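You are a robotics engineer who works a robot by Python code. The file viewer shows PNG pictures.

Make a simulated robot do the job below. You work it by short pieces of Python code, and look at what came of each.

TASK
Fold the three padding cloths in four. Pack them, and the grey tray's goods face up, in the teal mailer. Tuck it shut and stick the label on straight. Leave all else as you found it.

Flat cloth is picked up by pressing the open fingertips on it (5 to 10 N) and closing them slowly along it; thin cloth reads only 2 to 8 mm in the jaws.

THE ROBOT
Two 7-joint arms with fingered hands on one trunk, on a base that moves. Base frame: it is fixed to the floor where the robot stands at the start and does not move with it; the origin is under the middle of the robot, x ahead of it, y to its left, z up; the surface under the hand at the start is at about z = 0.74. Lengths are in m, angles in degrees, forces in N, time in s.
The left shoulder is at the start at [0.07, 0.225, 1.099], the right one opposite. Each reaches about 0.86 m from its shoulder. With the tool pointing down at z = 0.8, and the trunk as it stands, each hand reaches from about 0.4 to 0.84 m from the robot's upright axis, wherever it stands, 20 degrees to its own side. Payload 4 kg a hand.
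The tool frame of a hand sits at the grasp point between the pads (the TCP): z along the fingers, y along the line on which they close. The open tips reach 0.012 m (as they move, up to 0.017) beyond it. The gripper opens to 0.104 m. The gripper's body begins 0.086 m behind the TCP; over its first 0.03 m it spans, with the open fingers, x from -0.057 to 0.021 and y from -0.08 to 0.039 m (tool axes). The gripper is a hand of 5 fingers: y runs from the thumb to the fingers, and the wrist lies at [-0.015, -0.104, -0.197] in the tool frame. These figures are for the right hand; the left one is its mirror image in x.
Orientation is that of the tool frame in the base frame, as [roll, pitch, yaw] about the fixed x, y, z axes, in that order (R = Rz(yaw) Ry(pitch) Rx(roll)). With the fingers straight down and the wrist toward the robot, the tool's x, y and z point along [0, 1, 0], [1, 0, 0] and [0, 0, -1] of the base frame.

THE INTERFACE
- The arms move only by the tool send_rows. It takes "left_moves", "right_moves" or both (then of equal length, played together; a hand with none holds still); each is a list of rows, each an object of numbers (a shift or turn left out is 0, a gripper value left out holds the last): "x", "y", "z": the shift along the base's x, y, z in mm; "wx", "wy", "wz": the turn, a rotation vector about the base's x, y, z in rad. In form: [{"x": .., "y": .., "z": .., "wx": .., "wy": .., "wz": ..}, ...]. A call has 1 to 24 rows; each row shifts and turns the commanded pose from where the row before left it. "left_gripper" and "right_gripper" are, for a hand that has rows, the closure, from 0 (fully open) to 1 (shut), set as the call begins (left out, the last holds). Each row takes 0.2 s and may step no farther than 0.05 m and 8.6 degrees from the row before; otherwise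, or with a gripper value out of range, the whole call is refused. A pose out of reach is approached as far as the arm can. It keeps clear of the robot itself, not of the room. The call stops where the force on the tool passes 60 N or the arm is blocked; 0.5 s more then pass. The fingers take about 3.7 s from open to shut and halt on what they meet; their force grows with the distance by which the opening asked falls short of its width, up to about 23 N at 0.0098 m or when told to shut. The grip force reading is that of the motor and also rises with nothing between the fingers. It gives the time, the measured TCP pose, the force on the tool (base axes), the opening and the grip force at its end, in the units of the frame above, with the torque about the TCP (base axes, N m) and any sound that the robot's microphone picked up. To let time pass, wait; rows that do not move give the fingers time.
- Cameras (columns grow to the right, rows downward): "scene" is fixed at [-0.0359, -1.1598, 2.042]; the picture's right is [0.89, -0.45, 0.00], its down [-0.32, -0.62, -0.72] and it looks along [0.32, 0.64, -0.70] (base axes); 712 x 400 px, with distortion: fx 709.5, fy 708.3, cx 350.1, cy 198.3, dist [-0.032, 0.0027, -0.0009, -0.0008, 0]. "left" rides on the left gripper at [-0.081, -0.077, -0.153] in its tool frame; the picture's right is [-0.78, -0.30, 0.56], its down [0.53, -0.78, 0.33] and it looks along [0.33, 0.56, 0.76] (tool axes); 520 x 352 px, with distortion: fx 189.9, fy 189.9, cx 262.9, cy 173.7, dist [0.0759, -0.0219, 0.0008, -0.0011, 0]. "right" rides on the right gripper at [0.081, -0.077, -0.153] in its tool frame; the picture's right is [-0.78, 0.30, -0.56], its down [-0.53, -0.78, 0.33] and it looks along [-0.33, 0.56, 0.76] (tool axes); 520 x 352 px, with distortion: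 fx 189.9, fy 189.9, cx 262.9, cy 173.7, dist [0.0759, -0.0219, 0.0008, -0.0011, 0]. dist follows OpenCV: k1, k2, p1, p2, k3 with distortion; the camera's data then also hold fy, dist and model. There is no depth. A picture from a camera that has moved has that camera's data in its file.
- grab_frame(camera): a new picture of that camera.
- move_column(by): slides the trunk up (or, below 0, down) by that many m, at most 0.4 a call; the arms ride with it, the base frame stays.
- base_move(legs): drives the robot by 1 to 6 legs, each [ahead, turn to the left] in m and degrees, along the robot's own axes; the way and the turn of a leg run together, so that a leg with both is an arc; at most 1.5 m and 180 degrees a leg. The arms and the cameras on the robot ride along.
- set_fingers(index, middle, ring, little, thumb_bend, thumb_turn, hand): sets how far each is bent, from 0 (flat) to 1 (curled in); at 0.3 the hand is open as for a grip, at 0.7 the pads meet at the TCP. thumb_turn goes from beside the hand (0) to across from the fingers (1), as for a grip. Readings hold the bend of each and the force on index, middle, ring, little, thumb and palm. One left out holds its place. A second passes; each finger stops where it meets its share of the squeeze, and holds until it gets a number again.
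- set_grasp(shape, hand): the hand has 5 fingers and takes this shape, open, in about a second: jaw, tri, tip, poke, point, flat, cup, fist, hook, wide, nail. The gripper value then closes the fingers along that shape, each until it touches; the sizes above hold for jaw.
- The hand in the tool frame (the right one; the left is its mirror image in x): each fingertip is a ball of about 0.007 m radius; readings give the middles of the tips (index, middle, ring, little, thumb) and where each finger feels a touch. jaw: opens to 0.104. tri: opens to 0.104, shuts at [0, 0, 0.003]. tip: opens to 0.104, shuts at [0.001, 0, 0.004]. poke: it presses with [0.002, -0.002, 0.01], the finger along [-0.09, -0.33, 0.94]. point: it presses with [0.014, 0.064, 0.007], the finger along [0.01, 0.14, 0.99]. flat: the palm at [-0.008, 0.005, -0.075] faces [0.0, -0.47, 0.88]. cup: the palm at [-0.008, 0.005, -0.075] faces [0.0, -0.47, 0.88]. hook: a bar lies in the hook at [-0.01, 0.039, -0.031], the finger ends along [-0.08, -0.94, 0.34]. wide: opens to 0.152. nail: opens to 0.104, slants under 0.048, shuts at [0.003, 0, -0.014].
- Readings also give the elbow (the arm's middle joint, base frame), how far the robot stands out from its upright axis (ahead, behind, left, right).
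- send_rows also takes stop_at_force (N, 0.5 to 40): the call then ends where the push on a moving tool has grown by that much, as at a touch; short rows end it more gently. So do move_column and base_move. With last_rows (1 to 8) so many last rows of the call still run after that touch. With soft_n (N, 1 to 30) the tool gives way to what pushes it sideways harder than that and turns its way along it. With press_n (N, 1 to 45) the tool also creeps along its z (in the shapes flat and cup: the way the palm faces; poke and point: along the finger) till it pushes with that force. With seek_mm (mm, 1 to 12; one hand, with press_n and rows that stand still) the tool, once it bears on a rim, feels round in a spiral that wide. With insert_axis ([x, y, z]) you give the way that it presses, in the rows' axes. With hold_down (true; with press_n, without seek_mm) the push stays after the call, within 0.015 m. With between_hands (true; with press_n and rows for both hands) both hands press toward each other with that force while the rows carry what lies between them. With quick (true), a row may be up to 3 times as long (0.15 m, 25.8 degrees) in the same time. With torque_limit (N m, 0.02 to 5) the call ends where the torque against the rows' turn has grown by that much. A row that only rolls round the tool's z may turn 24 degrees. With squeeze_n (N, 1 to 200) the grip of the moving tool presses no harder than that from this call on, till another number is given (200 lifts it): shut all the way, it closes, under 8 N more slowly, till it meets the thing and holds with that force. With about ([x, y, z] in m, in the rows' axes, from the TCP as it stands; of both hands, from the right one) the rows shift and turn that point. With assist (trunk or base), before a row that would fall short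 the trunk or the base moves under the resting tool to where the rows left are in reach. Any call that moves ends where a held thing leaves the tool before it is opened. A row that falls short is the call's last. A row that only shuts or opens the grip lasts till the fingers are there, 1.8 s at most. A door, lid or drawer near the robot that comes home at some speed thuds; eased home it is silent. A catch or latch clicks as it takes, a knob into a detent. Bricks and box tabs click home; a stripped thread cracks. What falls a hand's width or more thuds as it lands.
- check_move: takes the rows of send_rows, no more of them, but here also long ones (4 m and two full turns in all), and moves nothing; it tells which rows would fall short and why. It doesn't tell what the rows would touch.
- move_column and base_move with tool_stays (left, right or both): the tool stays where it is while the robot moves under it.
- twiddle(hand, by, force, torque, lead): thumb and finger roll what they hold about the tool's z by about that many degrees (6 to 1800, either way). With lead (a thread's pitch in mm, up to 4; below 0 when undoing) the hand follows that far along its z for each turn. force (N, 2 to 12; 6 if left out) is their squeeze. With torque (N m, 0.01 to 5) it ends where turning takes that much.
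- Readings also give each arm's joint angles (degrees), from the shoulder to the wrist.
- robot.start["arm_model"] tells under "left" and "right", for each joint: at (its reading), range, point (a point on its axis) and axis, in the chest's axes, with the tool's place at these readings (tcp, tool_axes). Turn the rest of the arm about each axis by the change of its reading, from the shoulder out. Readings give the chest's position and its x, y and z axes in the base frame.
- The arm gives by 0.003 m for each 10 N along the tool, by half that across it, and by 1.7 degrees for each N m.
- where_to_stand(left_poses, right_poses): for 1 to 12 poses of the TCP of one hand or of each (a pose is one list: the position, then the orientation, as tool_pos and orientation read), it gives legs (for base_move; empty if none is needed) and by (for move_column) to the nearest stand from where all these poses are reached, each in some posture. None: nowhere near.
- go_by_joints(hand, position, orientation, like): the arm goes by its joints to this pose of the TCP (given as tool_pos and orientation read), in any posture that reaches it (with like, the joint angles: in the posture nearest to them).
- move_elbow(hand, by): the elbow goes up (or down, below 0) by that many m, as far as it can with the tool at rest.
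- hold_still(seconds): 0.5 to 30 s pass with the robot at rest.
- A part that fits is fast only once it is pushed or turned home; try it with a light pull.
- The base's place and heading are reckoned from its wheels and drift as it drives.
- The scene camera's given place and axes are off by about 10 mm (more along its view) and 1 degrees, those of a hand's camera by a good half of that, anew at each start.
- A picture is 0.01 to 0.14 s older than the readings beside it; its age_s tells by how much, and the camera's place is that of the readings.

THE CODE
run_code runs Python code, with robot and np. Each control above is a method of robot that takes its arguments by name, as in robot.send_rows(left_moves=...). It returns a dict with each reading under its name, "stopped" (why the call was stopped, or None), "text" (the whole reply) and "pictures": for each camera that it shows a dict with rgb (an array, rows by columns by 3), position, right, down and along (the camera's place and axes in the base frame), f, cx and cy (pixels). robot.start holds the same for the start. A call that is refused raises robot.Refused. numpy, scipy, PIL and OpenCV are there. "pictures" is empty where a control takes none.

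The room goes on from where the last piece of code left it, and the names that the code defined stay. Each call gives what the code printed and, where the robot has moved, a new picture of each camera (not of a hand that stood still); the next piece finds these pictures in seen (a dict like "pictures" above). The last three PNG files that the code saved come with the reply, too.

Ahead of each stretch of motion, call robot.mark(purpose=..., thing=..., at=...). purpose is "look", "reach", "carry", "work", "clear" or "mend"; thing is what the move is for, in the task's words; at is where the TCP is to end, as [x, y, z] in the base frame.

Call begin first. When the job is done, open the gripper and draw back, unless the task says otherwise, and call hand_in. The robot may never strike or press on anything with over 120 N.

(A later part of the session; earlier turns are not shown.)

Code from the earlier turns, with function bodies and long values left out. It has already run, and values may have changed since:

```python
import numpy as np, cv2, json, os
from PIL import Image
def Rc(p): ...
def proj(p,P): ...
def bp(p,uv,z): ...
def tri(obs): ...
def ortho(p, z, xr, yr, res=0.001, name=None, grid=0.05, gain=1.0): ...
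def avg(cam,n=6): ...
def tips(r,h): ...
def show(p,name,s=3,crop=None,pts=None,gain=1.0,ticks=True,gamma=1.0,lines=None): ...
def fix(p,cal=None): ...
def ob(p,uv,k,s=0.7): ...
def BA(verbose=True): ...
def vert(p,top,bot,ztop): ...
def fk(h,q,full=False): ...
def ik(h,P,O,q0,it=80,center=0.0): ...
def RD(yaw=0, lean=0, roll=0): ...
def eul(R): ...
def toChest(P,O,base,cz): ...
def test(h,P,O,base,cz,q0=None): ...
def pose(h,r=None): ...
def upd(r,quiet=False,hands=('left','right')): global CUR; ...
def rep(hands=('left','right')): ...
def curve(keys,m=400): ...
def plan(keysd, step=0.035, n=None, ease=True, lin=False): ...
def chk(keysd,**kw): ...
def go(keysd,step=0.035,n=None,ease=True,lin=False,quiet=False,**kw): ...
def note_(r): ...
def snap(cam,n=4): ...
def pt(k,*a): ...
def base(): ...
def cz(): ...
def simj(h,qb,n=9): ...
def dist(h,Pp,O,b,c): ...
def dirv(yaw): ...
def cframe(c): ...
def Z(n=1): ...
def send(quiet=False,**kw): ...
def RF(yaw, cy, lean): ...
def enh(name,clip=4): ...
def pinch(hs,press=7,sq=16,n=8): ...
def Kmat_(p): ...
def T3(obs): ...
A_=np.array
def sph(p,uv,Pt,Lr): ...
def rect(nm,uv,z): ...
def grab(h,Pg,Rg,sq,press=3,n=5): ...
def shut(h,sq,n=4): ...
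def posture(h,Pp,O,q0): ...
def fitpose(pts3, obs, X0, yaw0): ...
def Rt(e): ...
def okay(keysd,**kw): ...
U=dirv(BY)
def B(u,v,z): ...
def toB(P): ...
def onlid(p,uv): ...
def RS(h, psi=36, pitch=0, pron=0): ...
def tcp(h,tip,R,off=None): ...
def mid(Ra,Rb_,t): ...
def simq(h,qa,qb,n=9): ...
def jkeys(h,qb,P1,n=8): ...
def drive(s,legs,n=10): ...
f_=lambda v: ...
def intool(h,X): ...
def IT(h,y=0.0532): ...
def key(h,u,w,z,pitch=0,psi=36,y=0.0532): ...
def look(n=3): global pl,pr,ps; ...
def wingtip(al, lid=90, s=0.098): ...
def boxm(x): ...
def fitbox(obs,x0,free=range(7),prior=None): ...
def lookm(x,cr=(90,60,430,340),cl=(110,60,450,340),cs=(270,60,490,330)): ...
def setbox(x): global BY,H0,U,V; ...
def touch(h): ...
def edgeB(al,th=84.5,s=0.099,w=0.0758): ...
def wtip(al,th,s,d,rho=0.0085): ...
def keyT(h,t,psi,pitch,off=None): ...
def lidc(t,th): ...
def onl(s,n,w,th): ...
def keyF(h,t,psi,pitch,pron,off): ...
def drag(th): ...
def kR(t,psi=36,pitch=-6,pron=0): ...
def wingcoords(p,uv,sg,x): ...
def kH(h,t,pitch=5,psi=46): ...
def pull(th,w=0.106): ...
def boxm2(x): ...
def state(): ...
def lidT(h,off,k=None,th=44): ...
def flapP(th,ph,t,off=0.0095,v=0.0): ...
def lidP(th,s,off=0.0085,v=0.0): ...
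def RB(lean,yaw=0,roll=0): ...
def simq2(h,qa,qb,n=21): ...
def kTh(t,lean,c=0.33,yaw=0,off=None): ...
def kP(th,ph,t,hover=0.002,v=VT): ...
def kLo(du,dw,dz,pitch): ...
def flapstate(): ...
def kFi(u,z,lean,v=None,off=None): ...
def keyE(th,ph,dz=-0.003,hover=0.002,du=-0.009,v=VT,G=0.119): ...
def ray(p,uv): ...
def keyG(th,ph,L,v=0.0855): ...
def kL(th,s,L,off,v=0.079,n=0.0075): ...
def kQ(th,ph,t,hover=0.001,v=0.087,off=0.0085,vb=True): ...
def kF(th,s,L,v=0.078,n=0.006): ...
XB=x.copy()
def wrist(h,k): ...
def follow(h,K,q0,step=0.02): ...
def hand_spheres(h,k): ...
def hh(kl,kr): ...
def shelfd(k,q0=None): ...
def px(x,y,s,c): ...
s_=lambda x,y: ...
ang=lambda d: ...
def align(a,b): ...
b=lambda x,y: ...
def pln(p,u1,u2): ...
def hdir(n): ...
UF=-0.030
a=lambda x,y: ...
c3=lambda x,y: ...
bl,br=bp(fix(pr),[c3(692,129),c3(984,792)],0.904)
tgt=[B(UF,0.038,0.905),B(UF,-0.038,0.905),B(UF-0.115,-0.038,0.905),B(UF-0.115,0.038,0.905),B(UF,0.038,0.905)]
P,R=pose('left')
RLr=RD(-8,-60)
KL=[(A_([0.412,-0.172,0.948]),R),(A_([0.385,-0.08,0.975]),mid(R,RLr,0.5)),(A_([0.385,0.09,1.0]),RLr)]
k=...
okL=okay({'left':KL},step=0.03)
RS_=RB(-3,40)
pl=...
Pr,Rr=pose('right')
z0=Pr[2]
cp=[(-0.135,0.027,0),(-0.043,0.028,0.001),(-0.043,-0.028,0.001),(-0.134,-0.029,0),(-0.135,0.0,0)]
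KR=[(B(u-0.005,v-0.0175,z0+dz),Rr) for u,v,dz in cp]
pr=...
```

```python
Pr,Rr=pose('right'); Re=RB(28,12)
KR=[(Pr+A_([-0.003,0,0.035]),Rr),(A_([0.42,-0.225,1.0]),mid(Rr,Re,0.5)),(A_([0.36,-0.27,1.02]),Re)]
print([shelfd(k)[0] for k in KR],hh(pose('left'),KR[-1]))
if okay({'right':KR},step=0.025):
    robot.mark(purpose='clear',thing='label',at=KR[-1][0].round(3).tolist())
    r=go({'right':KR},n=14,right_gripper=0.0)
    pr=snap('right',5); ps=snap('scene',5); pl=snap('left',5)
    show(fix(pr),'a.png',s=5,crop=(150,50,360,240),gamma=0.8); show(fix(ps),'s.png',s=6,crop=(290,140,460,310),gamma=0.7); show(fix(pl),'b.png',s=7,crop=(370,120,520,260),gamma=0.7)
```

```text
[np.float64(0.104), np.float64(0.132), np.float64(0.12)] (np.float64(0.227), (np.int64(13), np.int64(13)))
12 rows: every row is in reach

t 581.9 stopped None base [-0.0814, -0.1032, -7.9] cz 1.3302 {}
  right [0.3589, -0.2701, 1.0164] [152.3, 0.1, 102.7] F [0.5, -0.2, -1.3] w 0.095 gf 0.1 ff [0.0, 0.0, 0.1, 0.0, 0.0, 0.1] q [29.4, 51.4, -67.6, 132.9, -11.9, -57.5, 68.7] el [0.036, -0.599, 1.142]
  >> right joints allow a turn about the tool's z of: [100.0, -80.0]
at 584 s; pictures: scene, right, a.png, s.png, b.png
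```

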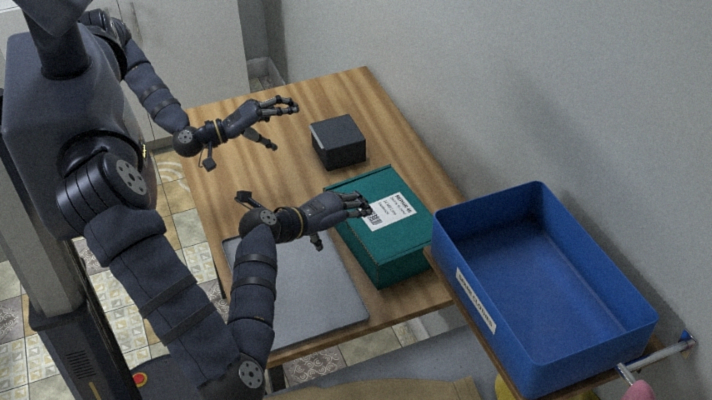

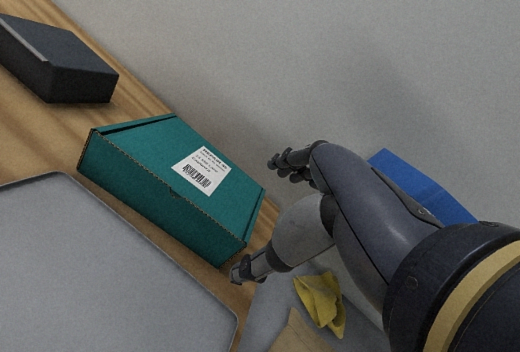

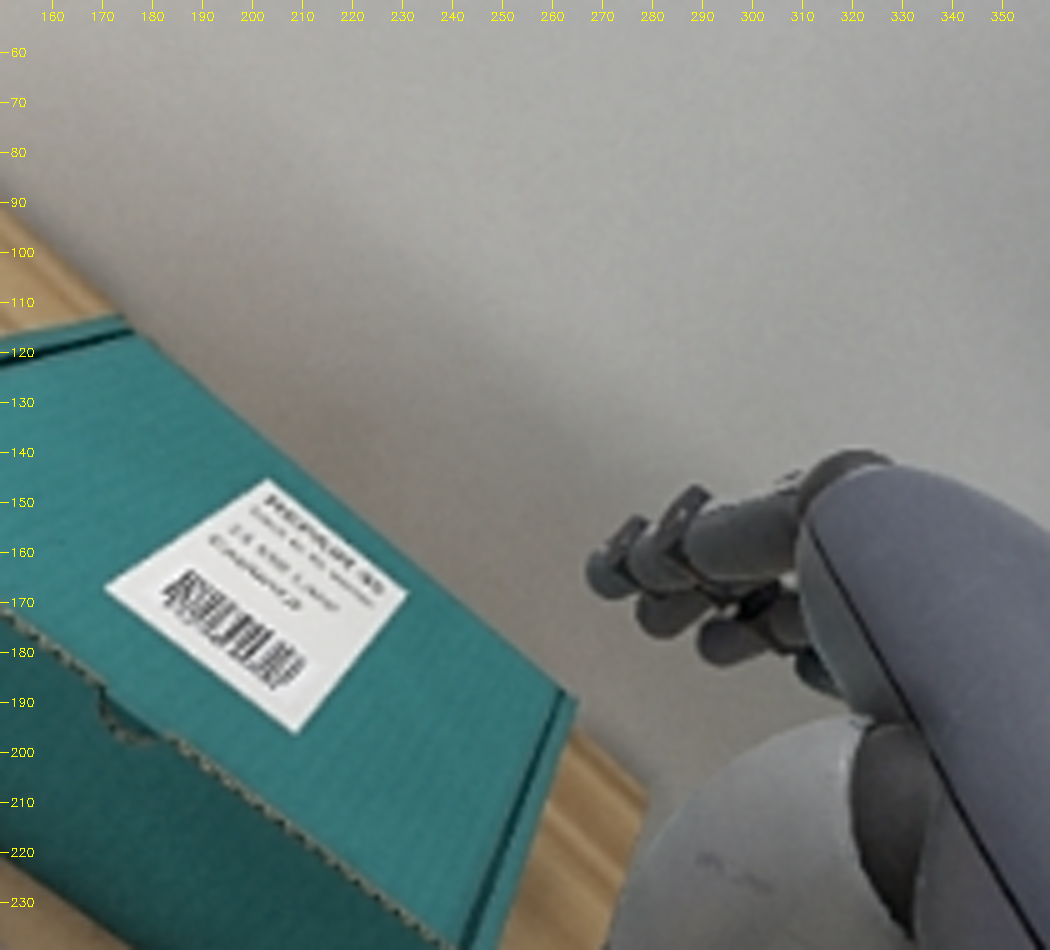

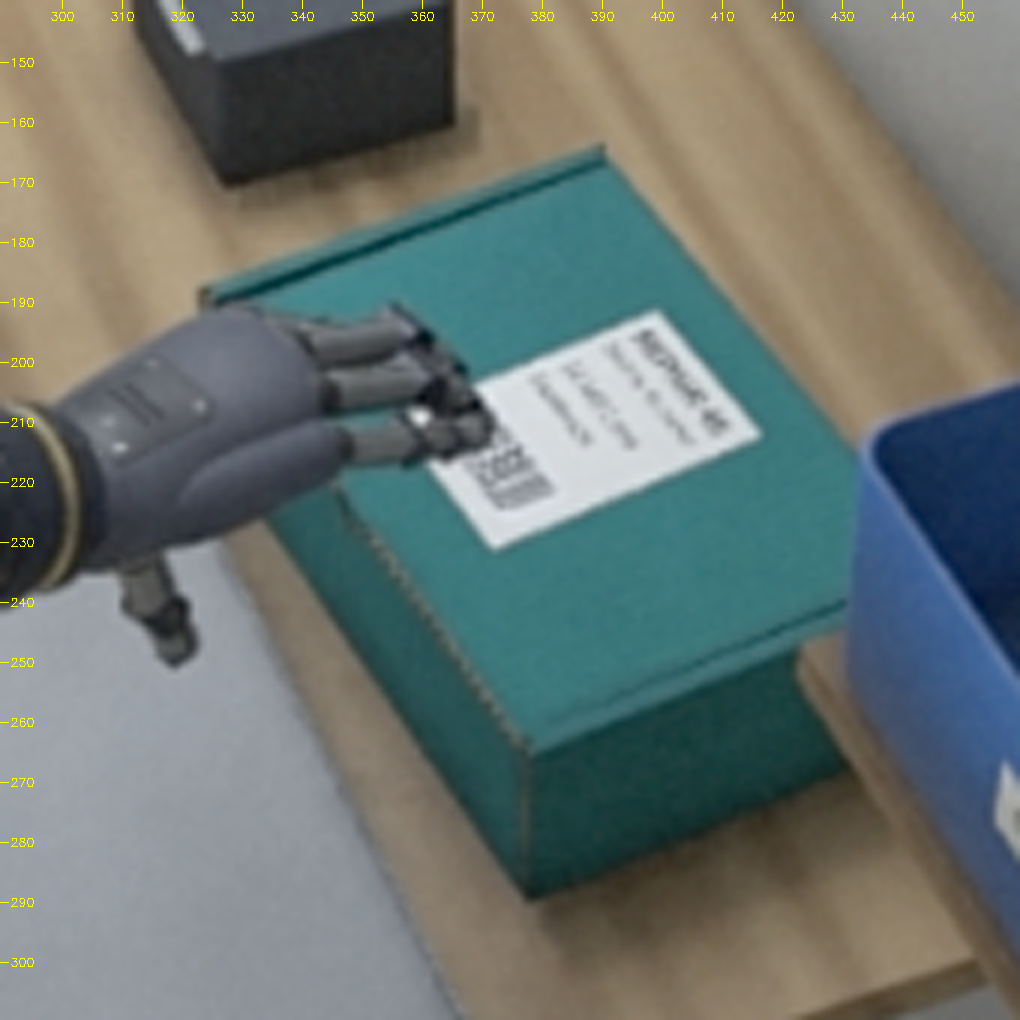

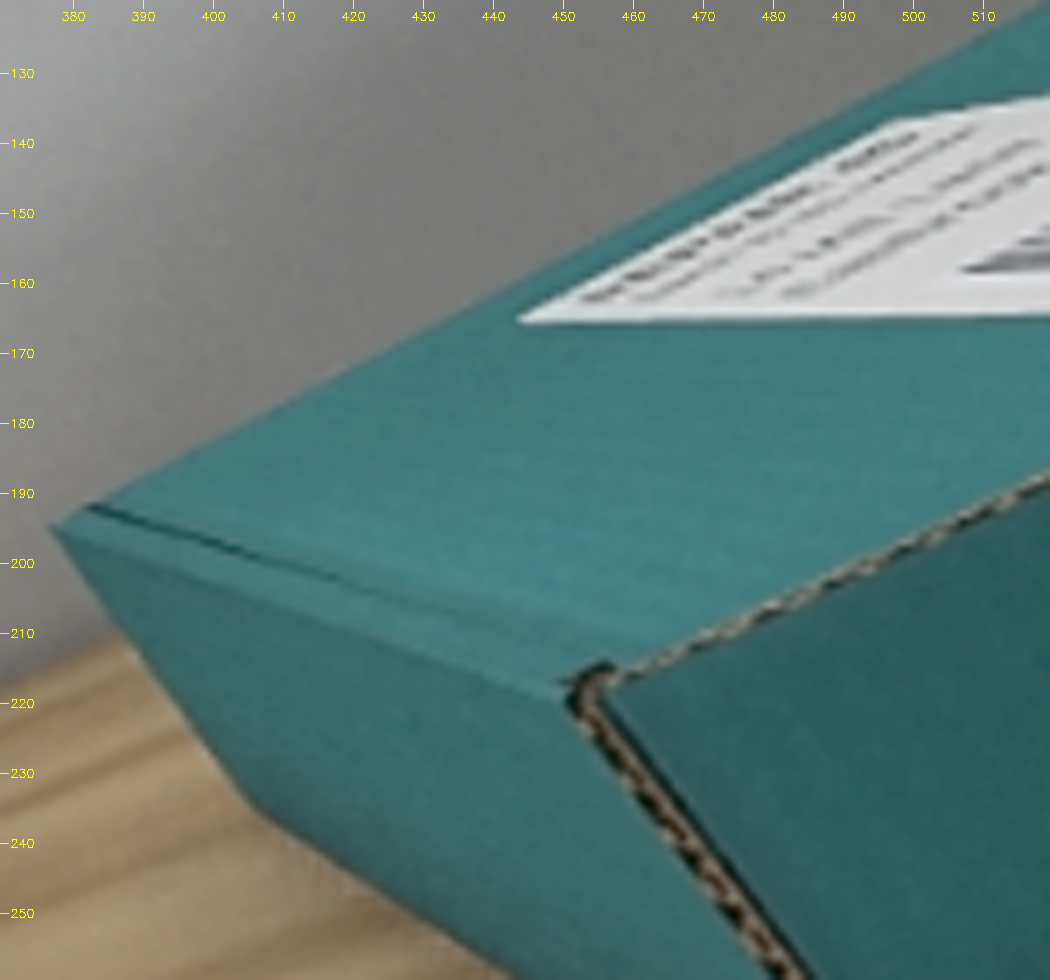

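```python
r=upd(robot.hold_still(seconds=3),True)
pr2=snap('right',5); ps=snap('scene',5)
a=lambda x,y:px(x,y,5,(150,50))
c=toB(np.r_[bp(fix(pr),[a(268,477),a(410,594)],0.9047),bp(fix(pr),[a(297,736),a(102,586)],0.9028)]); print(c)
bx=toB(bp(fix(pr),[a(122,313),a(579,701),a(0,607),a(450,947)],0.904))
yv=lambda d:np.degrees(np.arctan2(-d[0],d[1]))
print('far',yv(c[0]-c[1]),'near',yv(c[3]-c[2]),'left',ang(c[0]-c[3]),'right',ang(c[1]-c[2]),'box hinge',yv(bx[0]-bx[1]),'front',yv(bx[2]-bx[3]))
d=np.abs(np.asarray(pr2['rgb'],float)-np.asarray(pr['rgb'],float))[110:270,75:270]; print('change in 3 s',d.mean(),np.percentile(d,99.9))
s0=np.asarray(robot.start['pictures']['scene']['rgb']); s1=np.asarray(ps['rgb']).astype(np.uint8)
Image.fromarray(cv2.resize(np.vstack([s0,s1]).astype(np.uint8),None,fx=1.6,fy=1.6,interpolation=cv2.INTER_CUBIC)).save('s.png')
show(fix(pr2),'a.png',s=4,crop=(60,90,300,290),gamma=0.7)
```

```text
[[-0.0254  0.0382  0.9047]
 [-0.0247 -0.0402  0.9047]
 [-0.1431 -0.0423  0.9028]
 [-0.1435  0.0354  0.9028]]
far 0.5115558665870406 near 0.29495636227044103 left 1.3581552387035383 right 1.016119276735957 box hinge -0.572938697683486 front 0.27645517430848454
change in 3 s 3.2459294871794873 14.0
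at 590 s; pictures: scene, s.png, a.png
```

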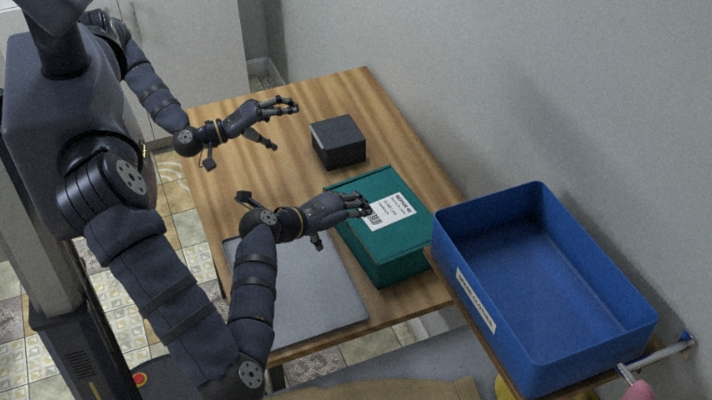

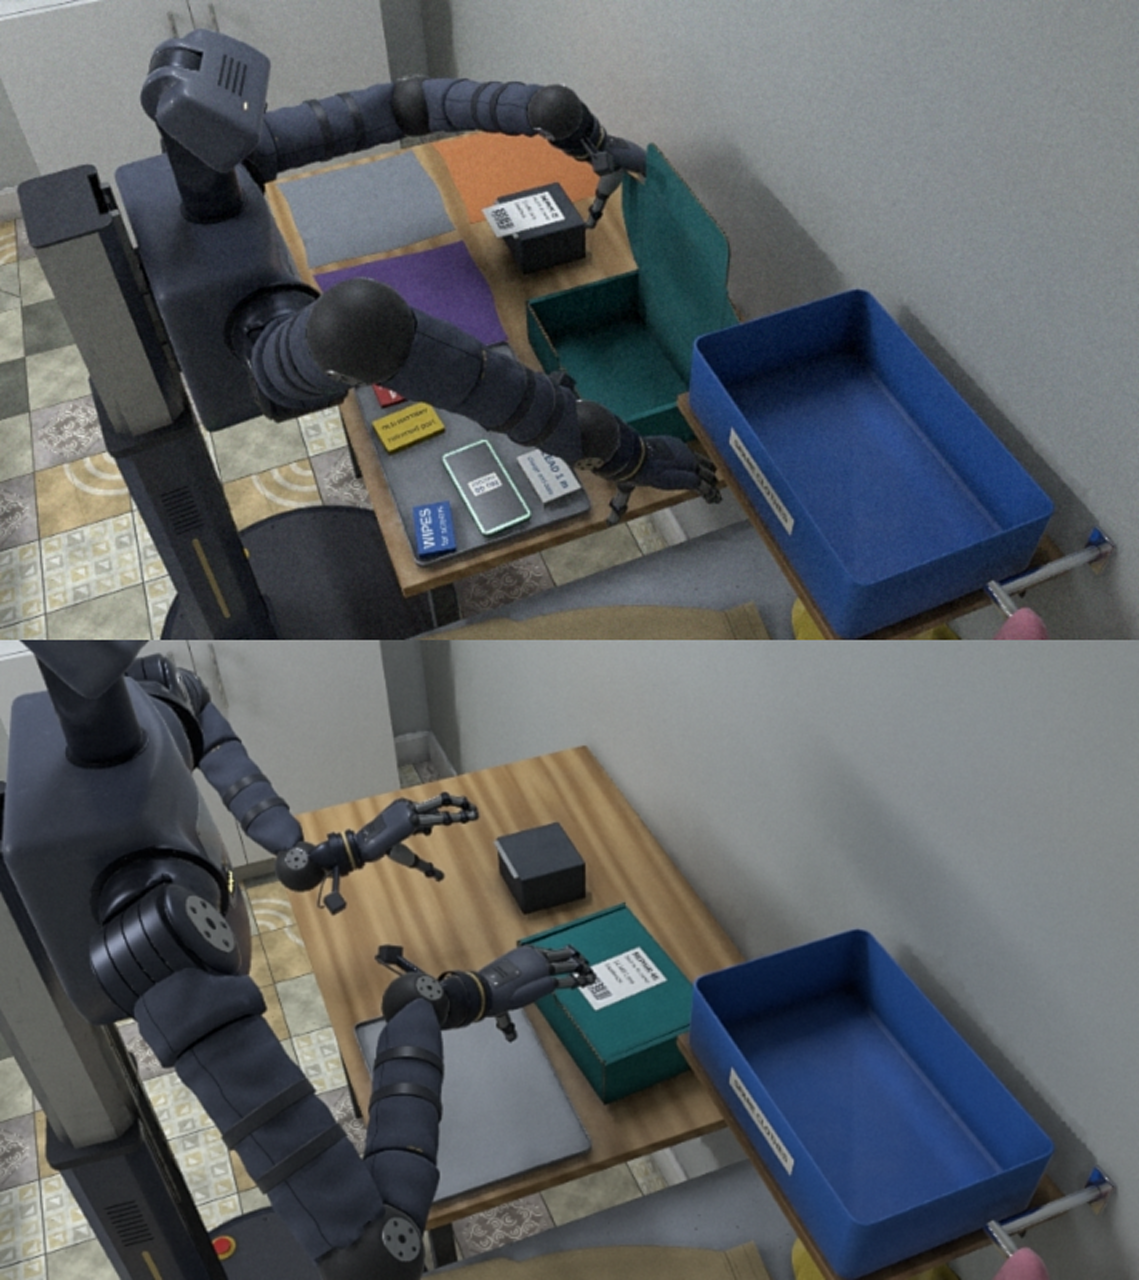

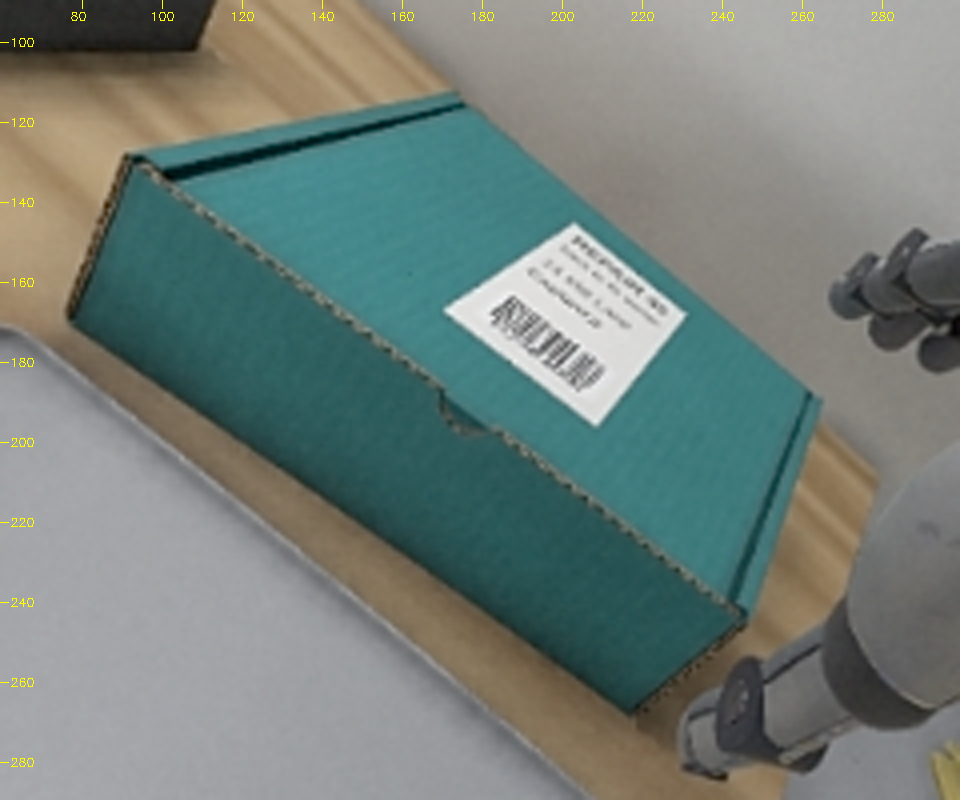

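Request:
hand_in()

```text
Handed in.
```

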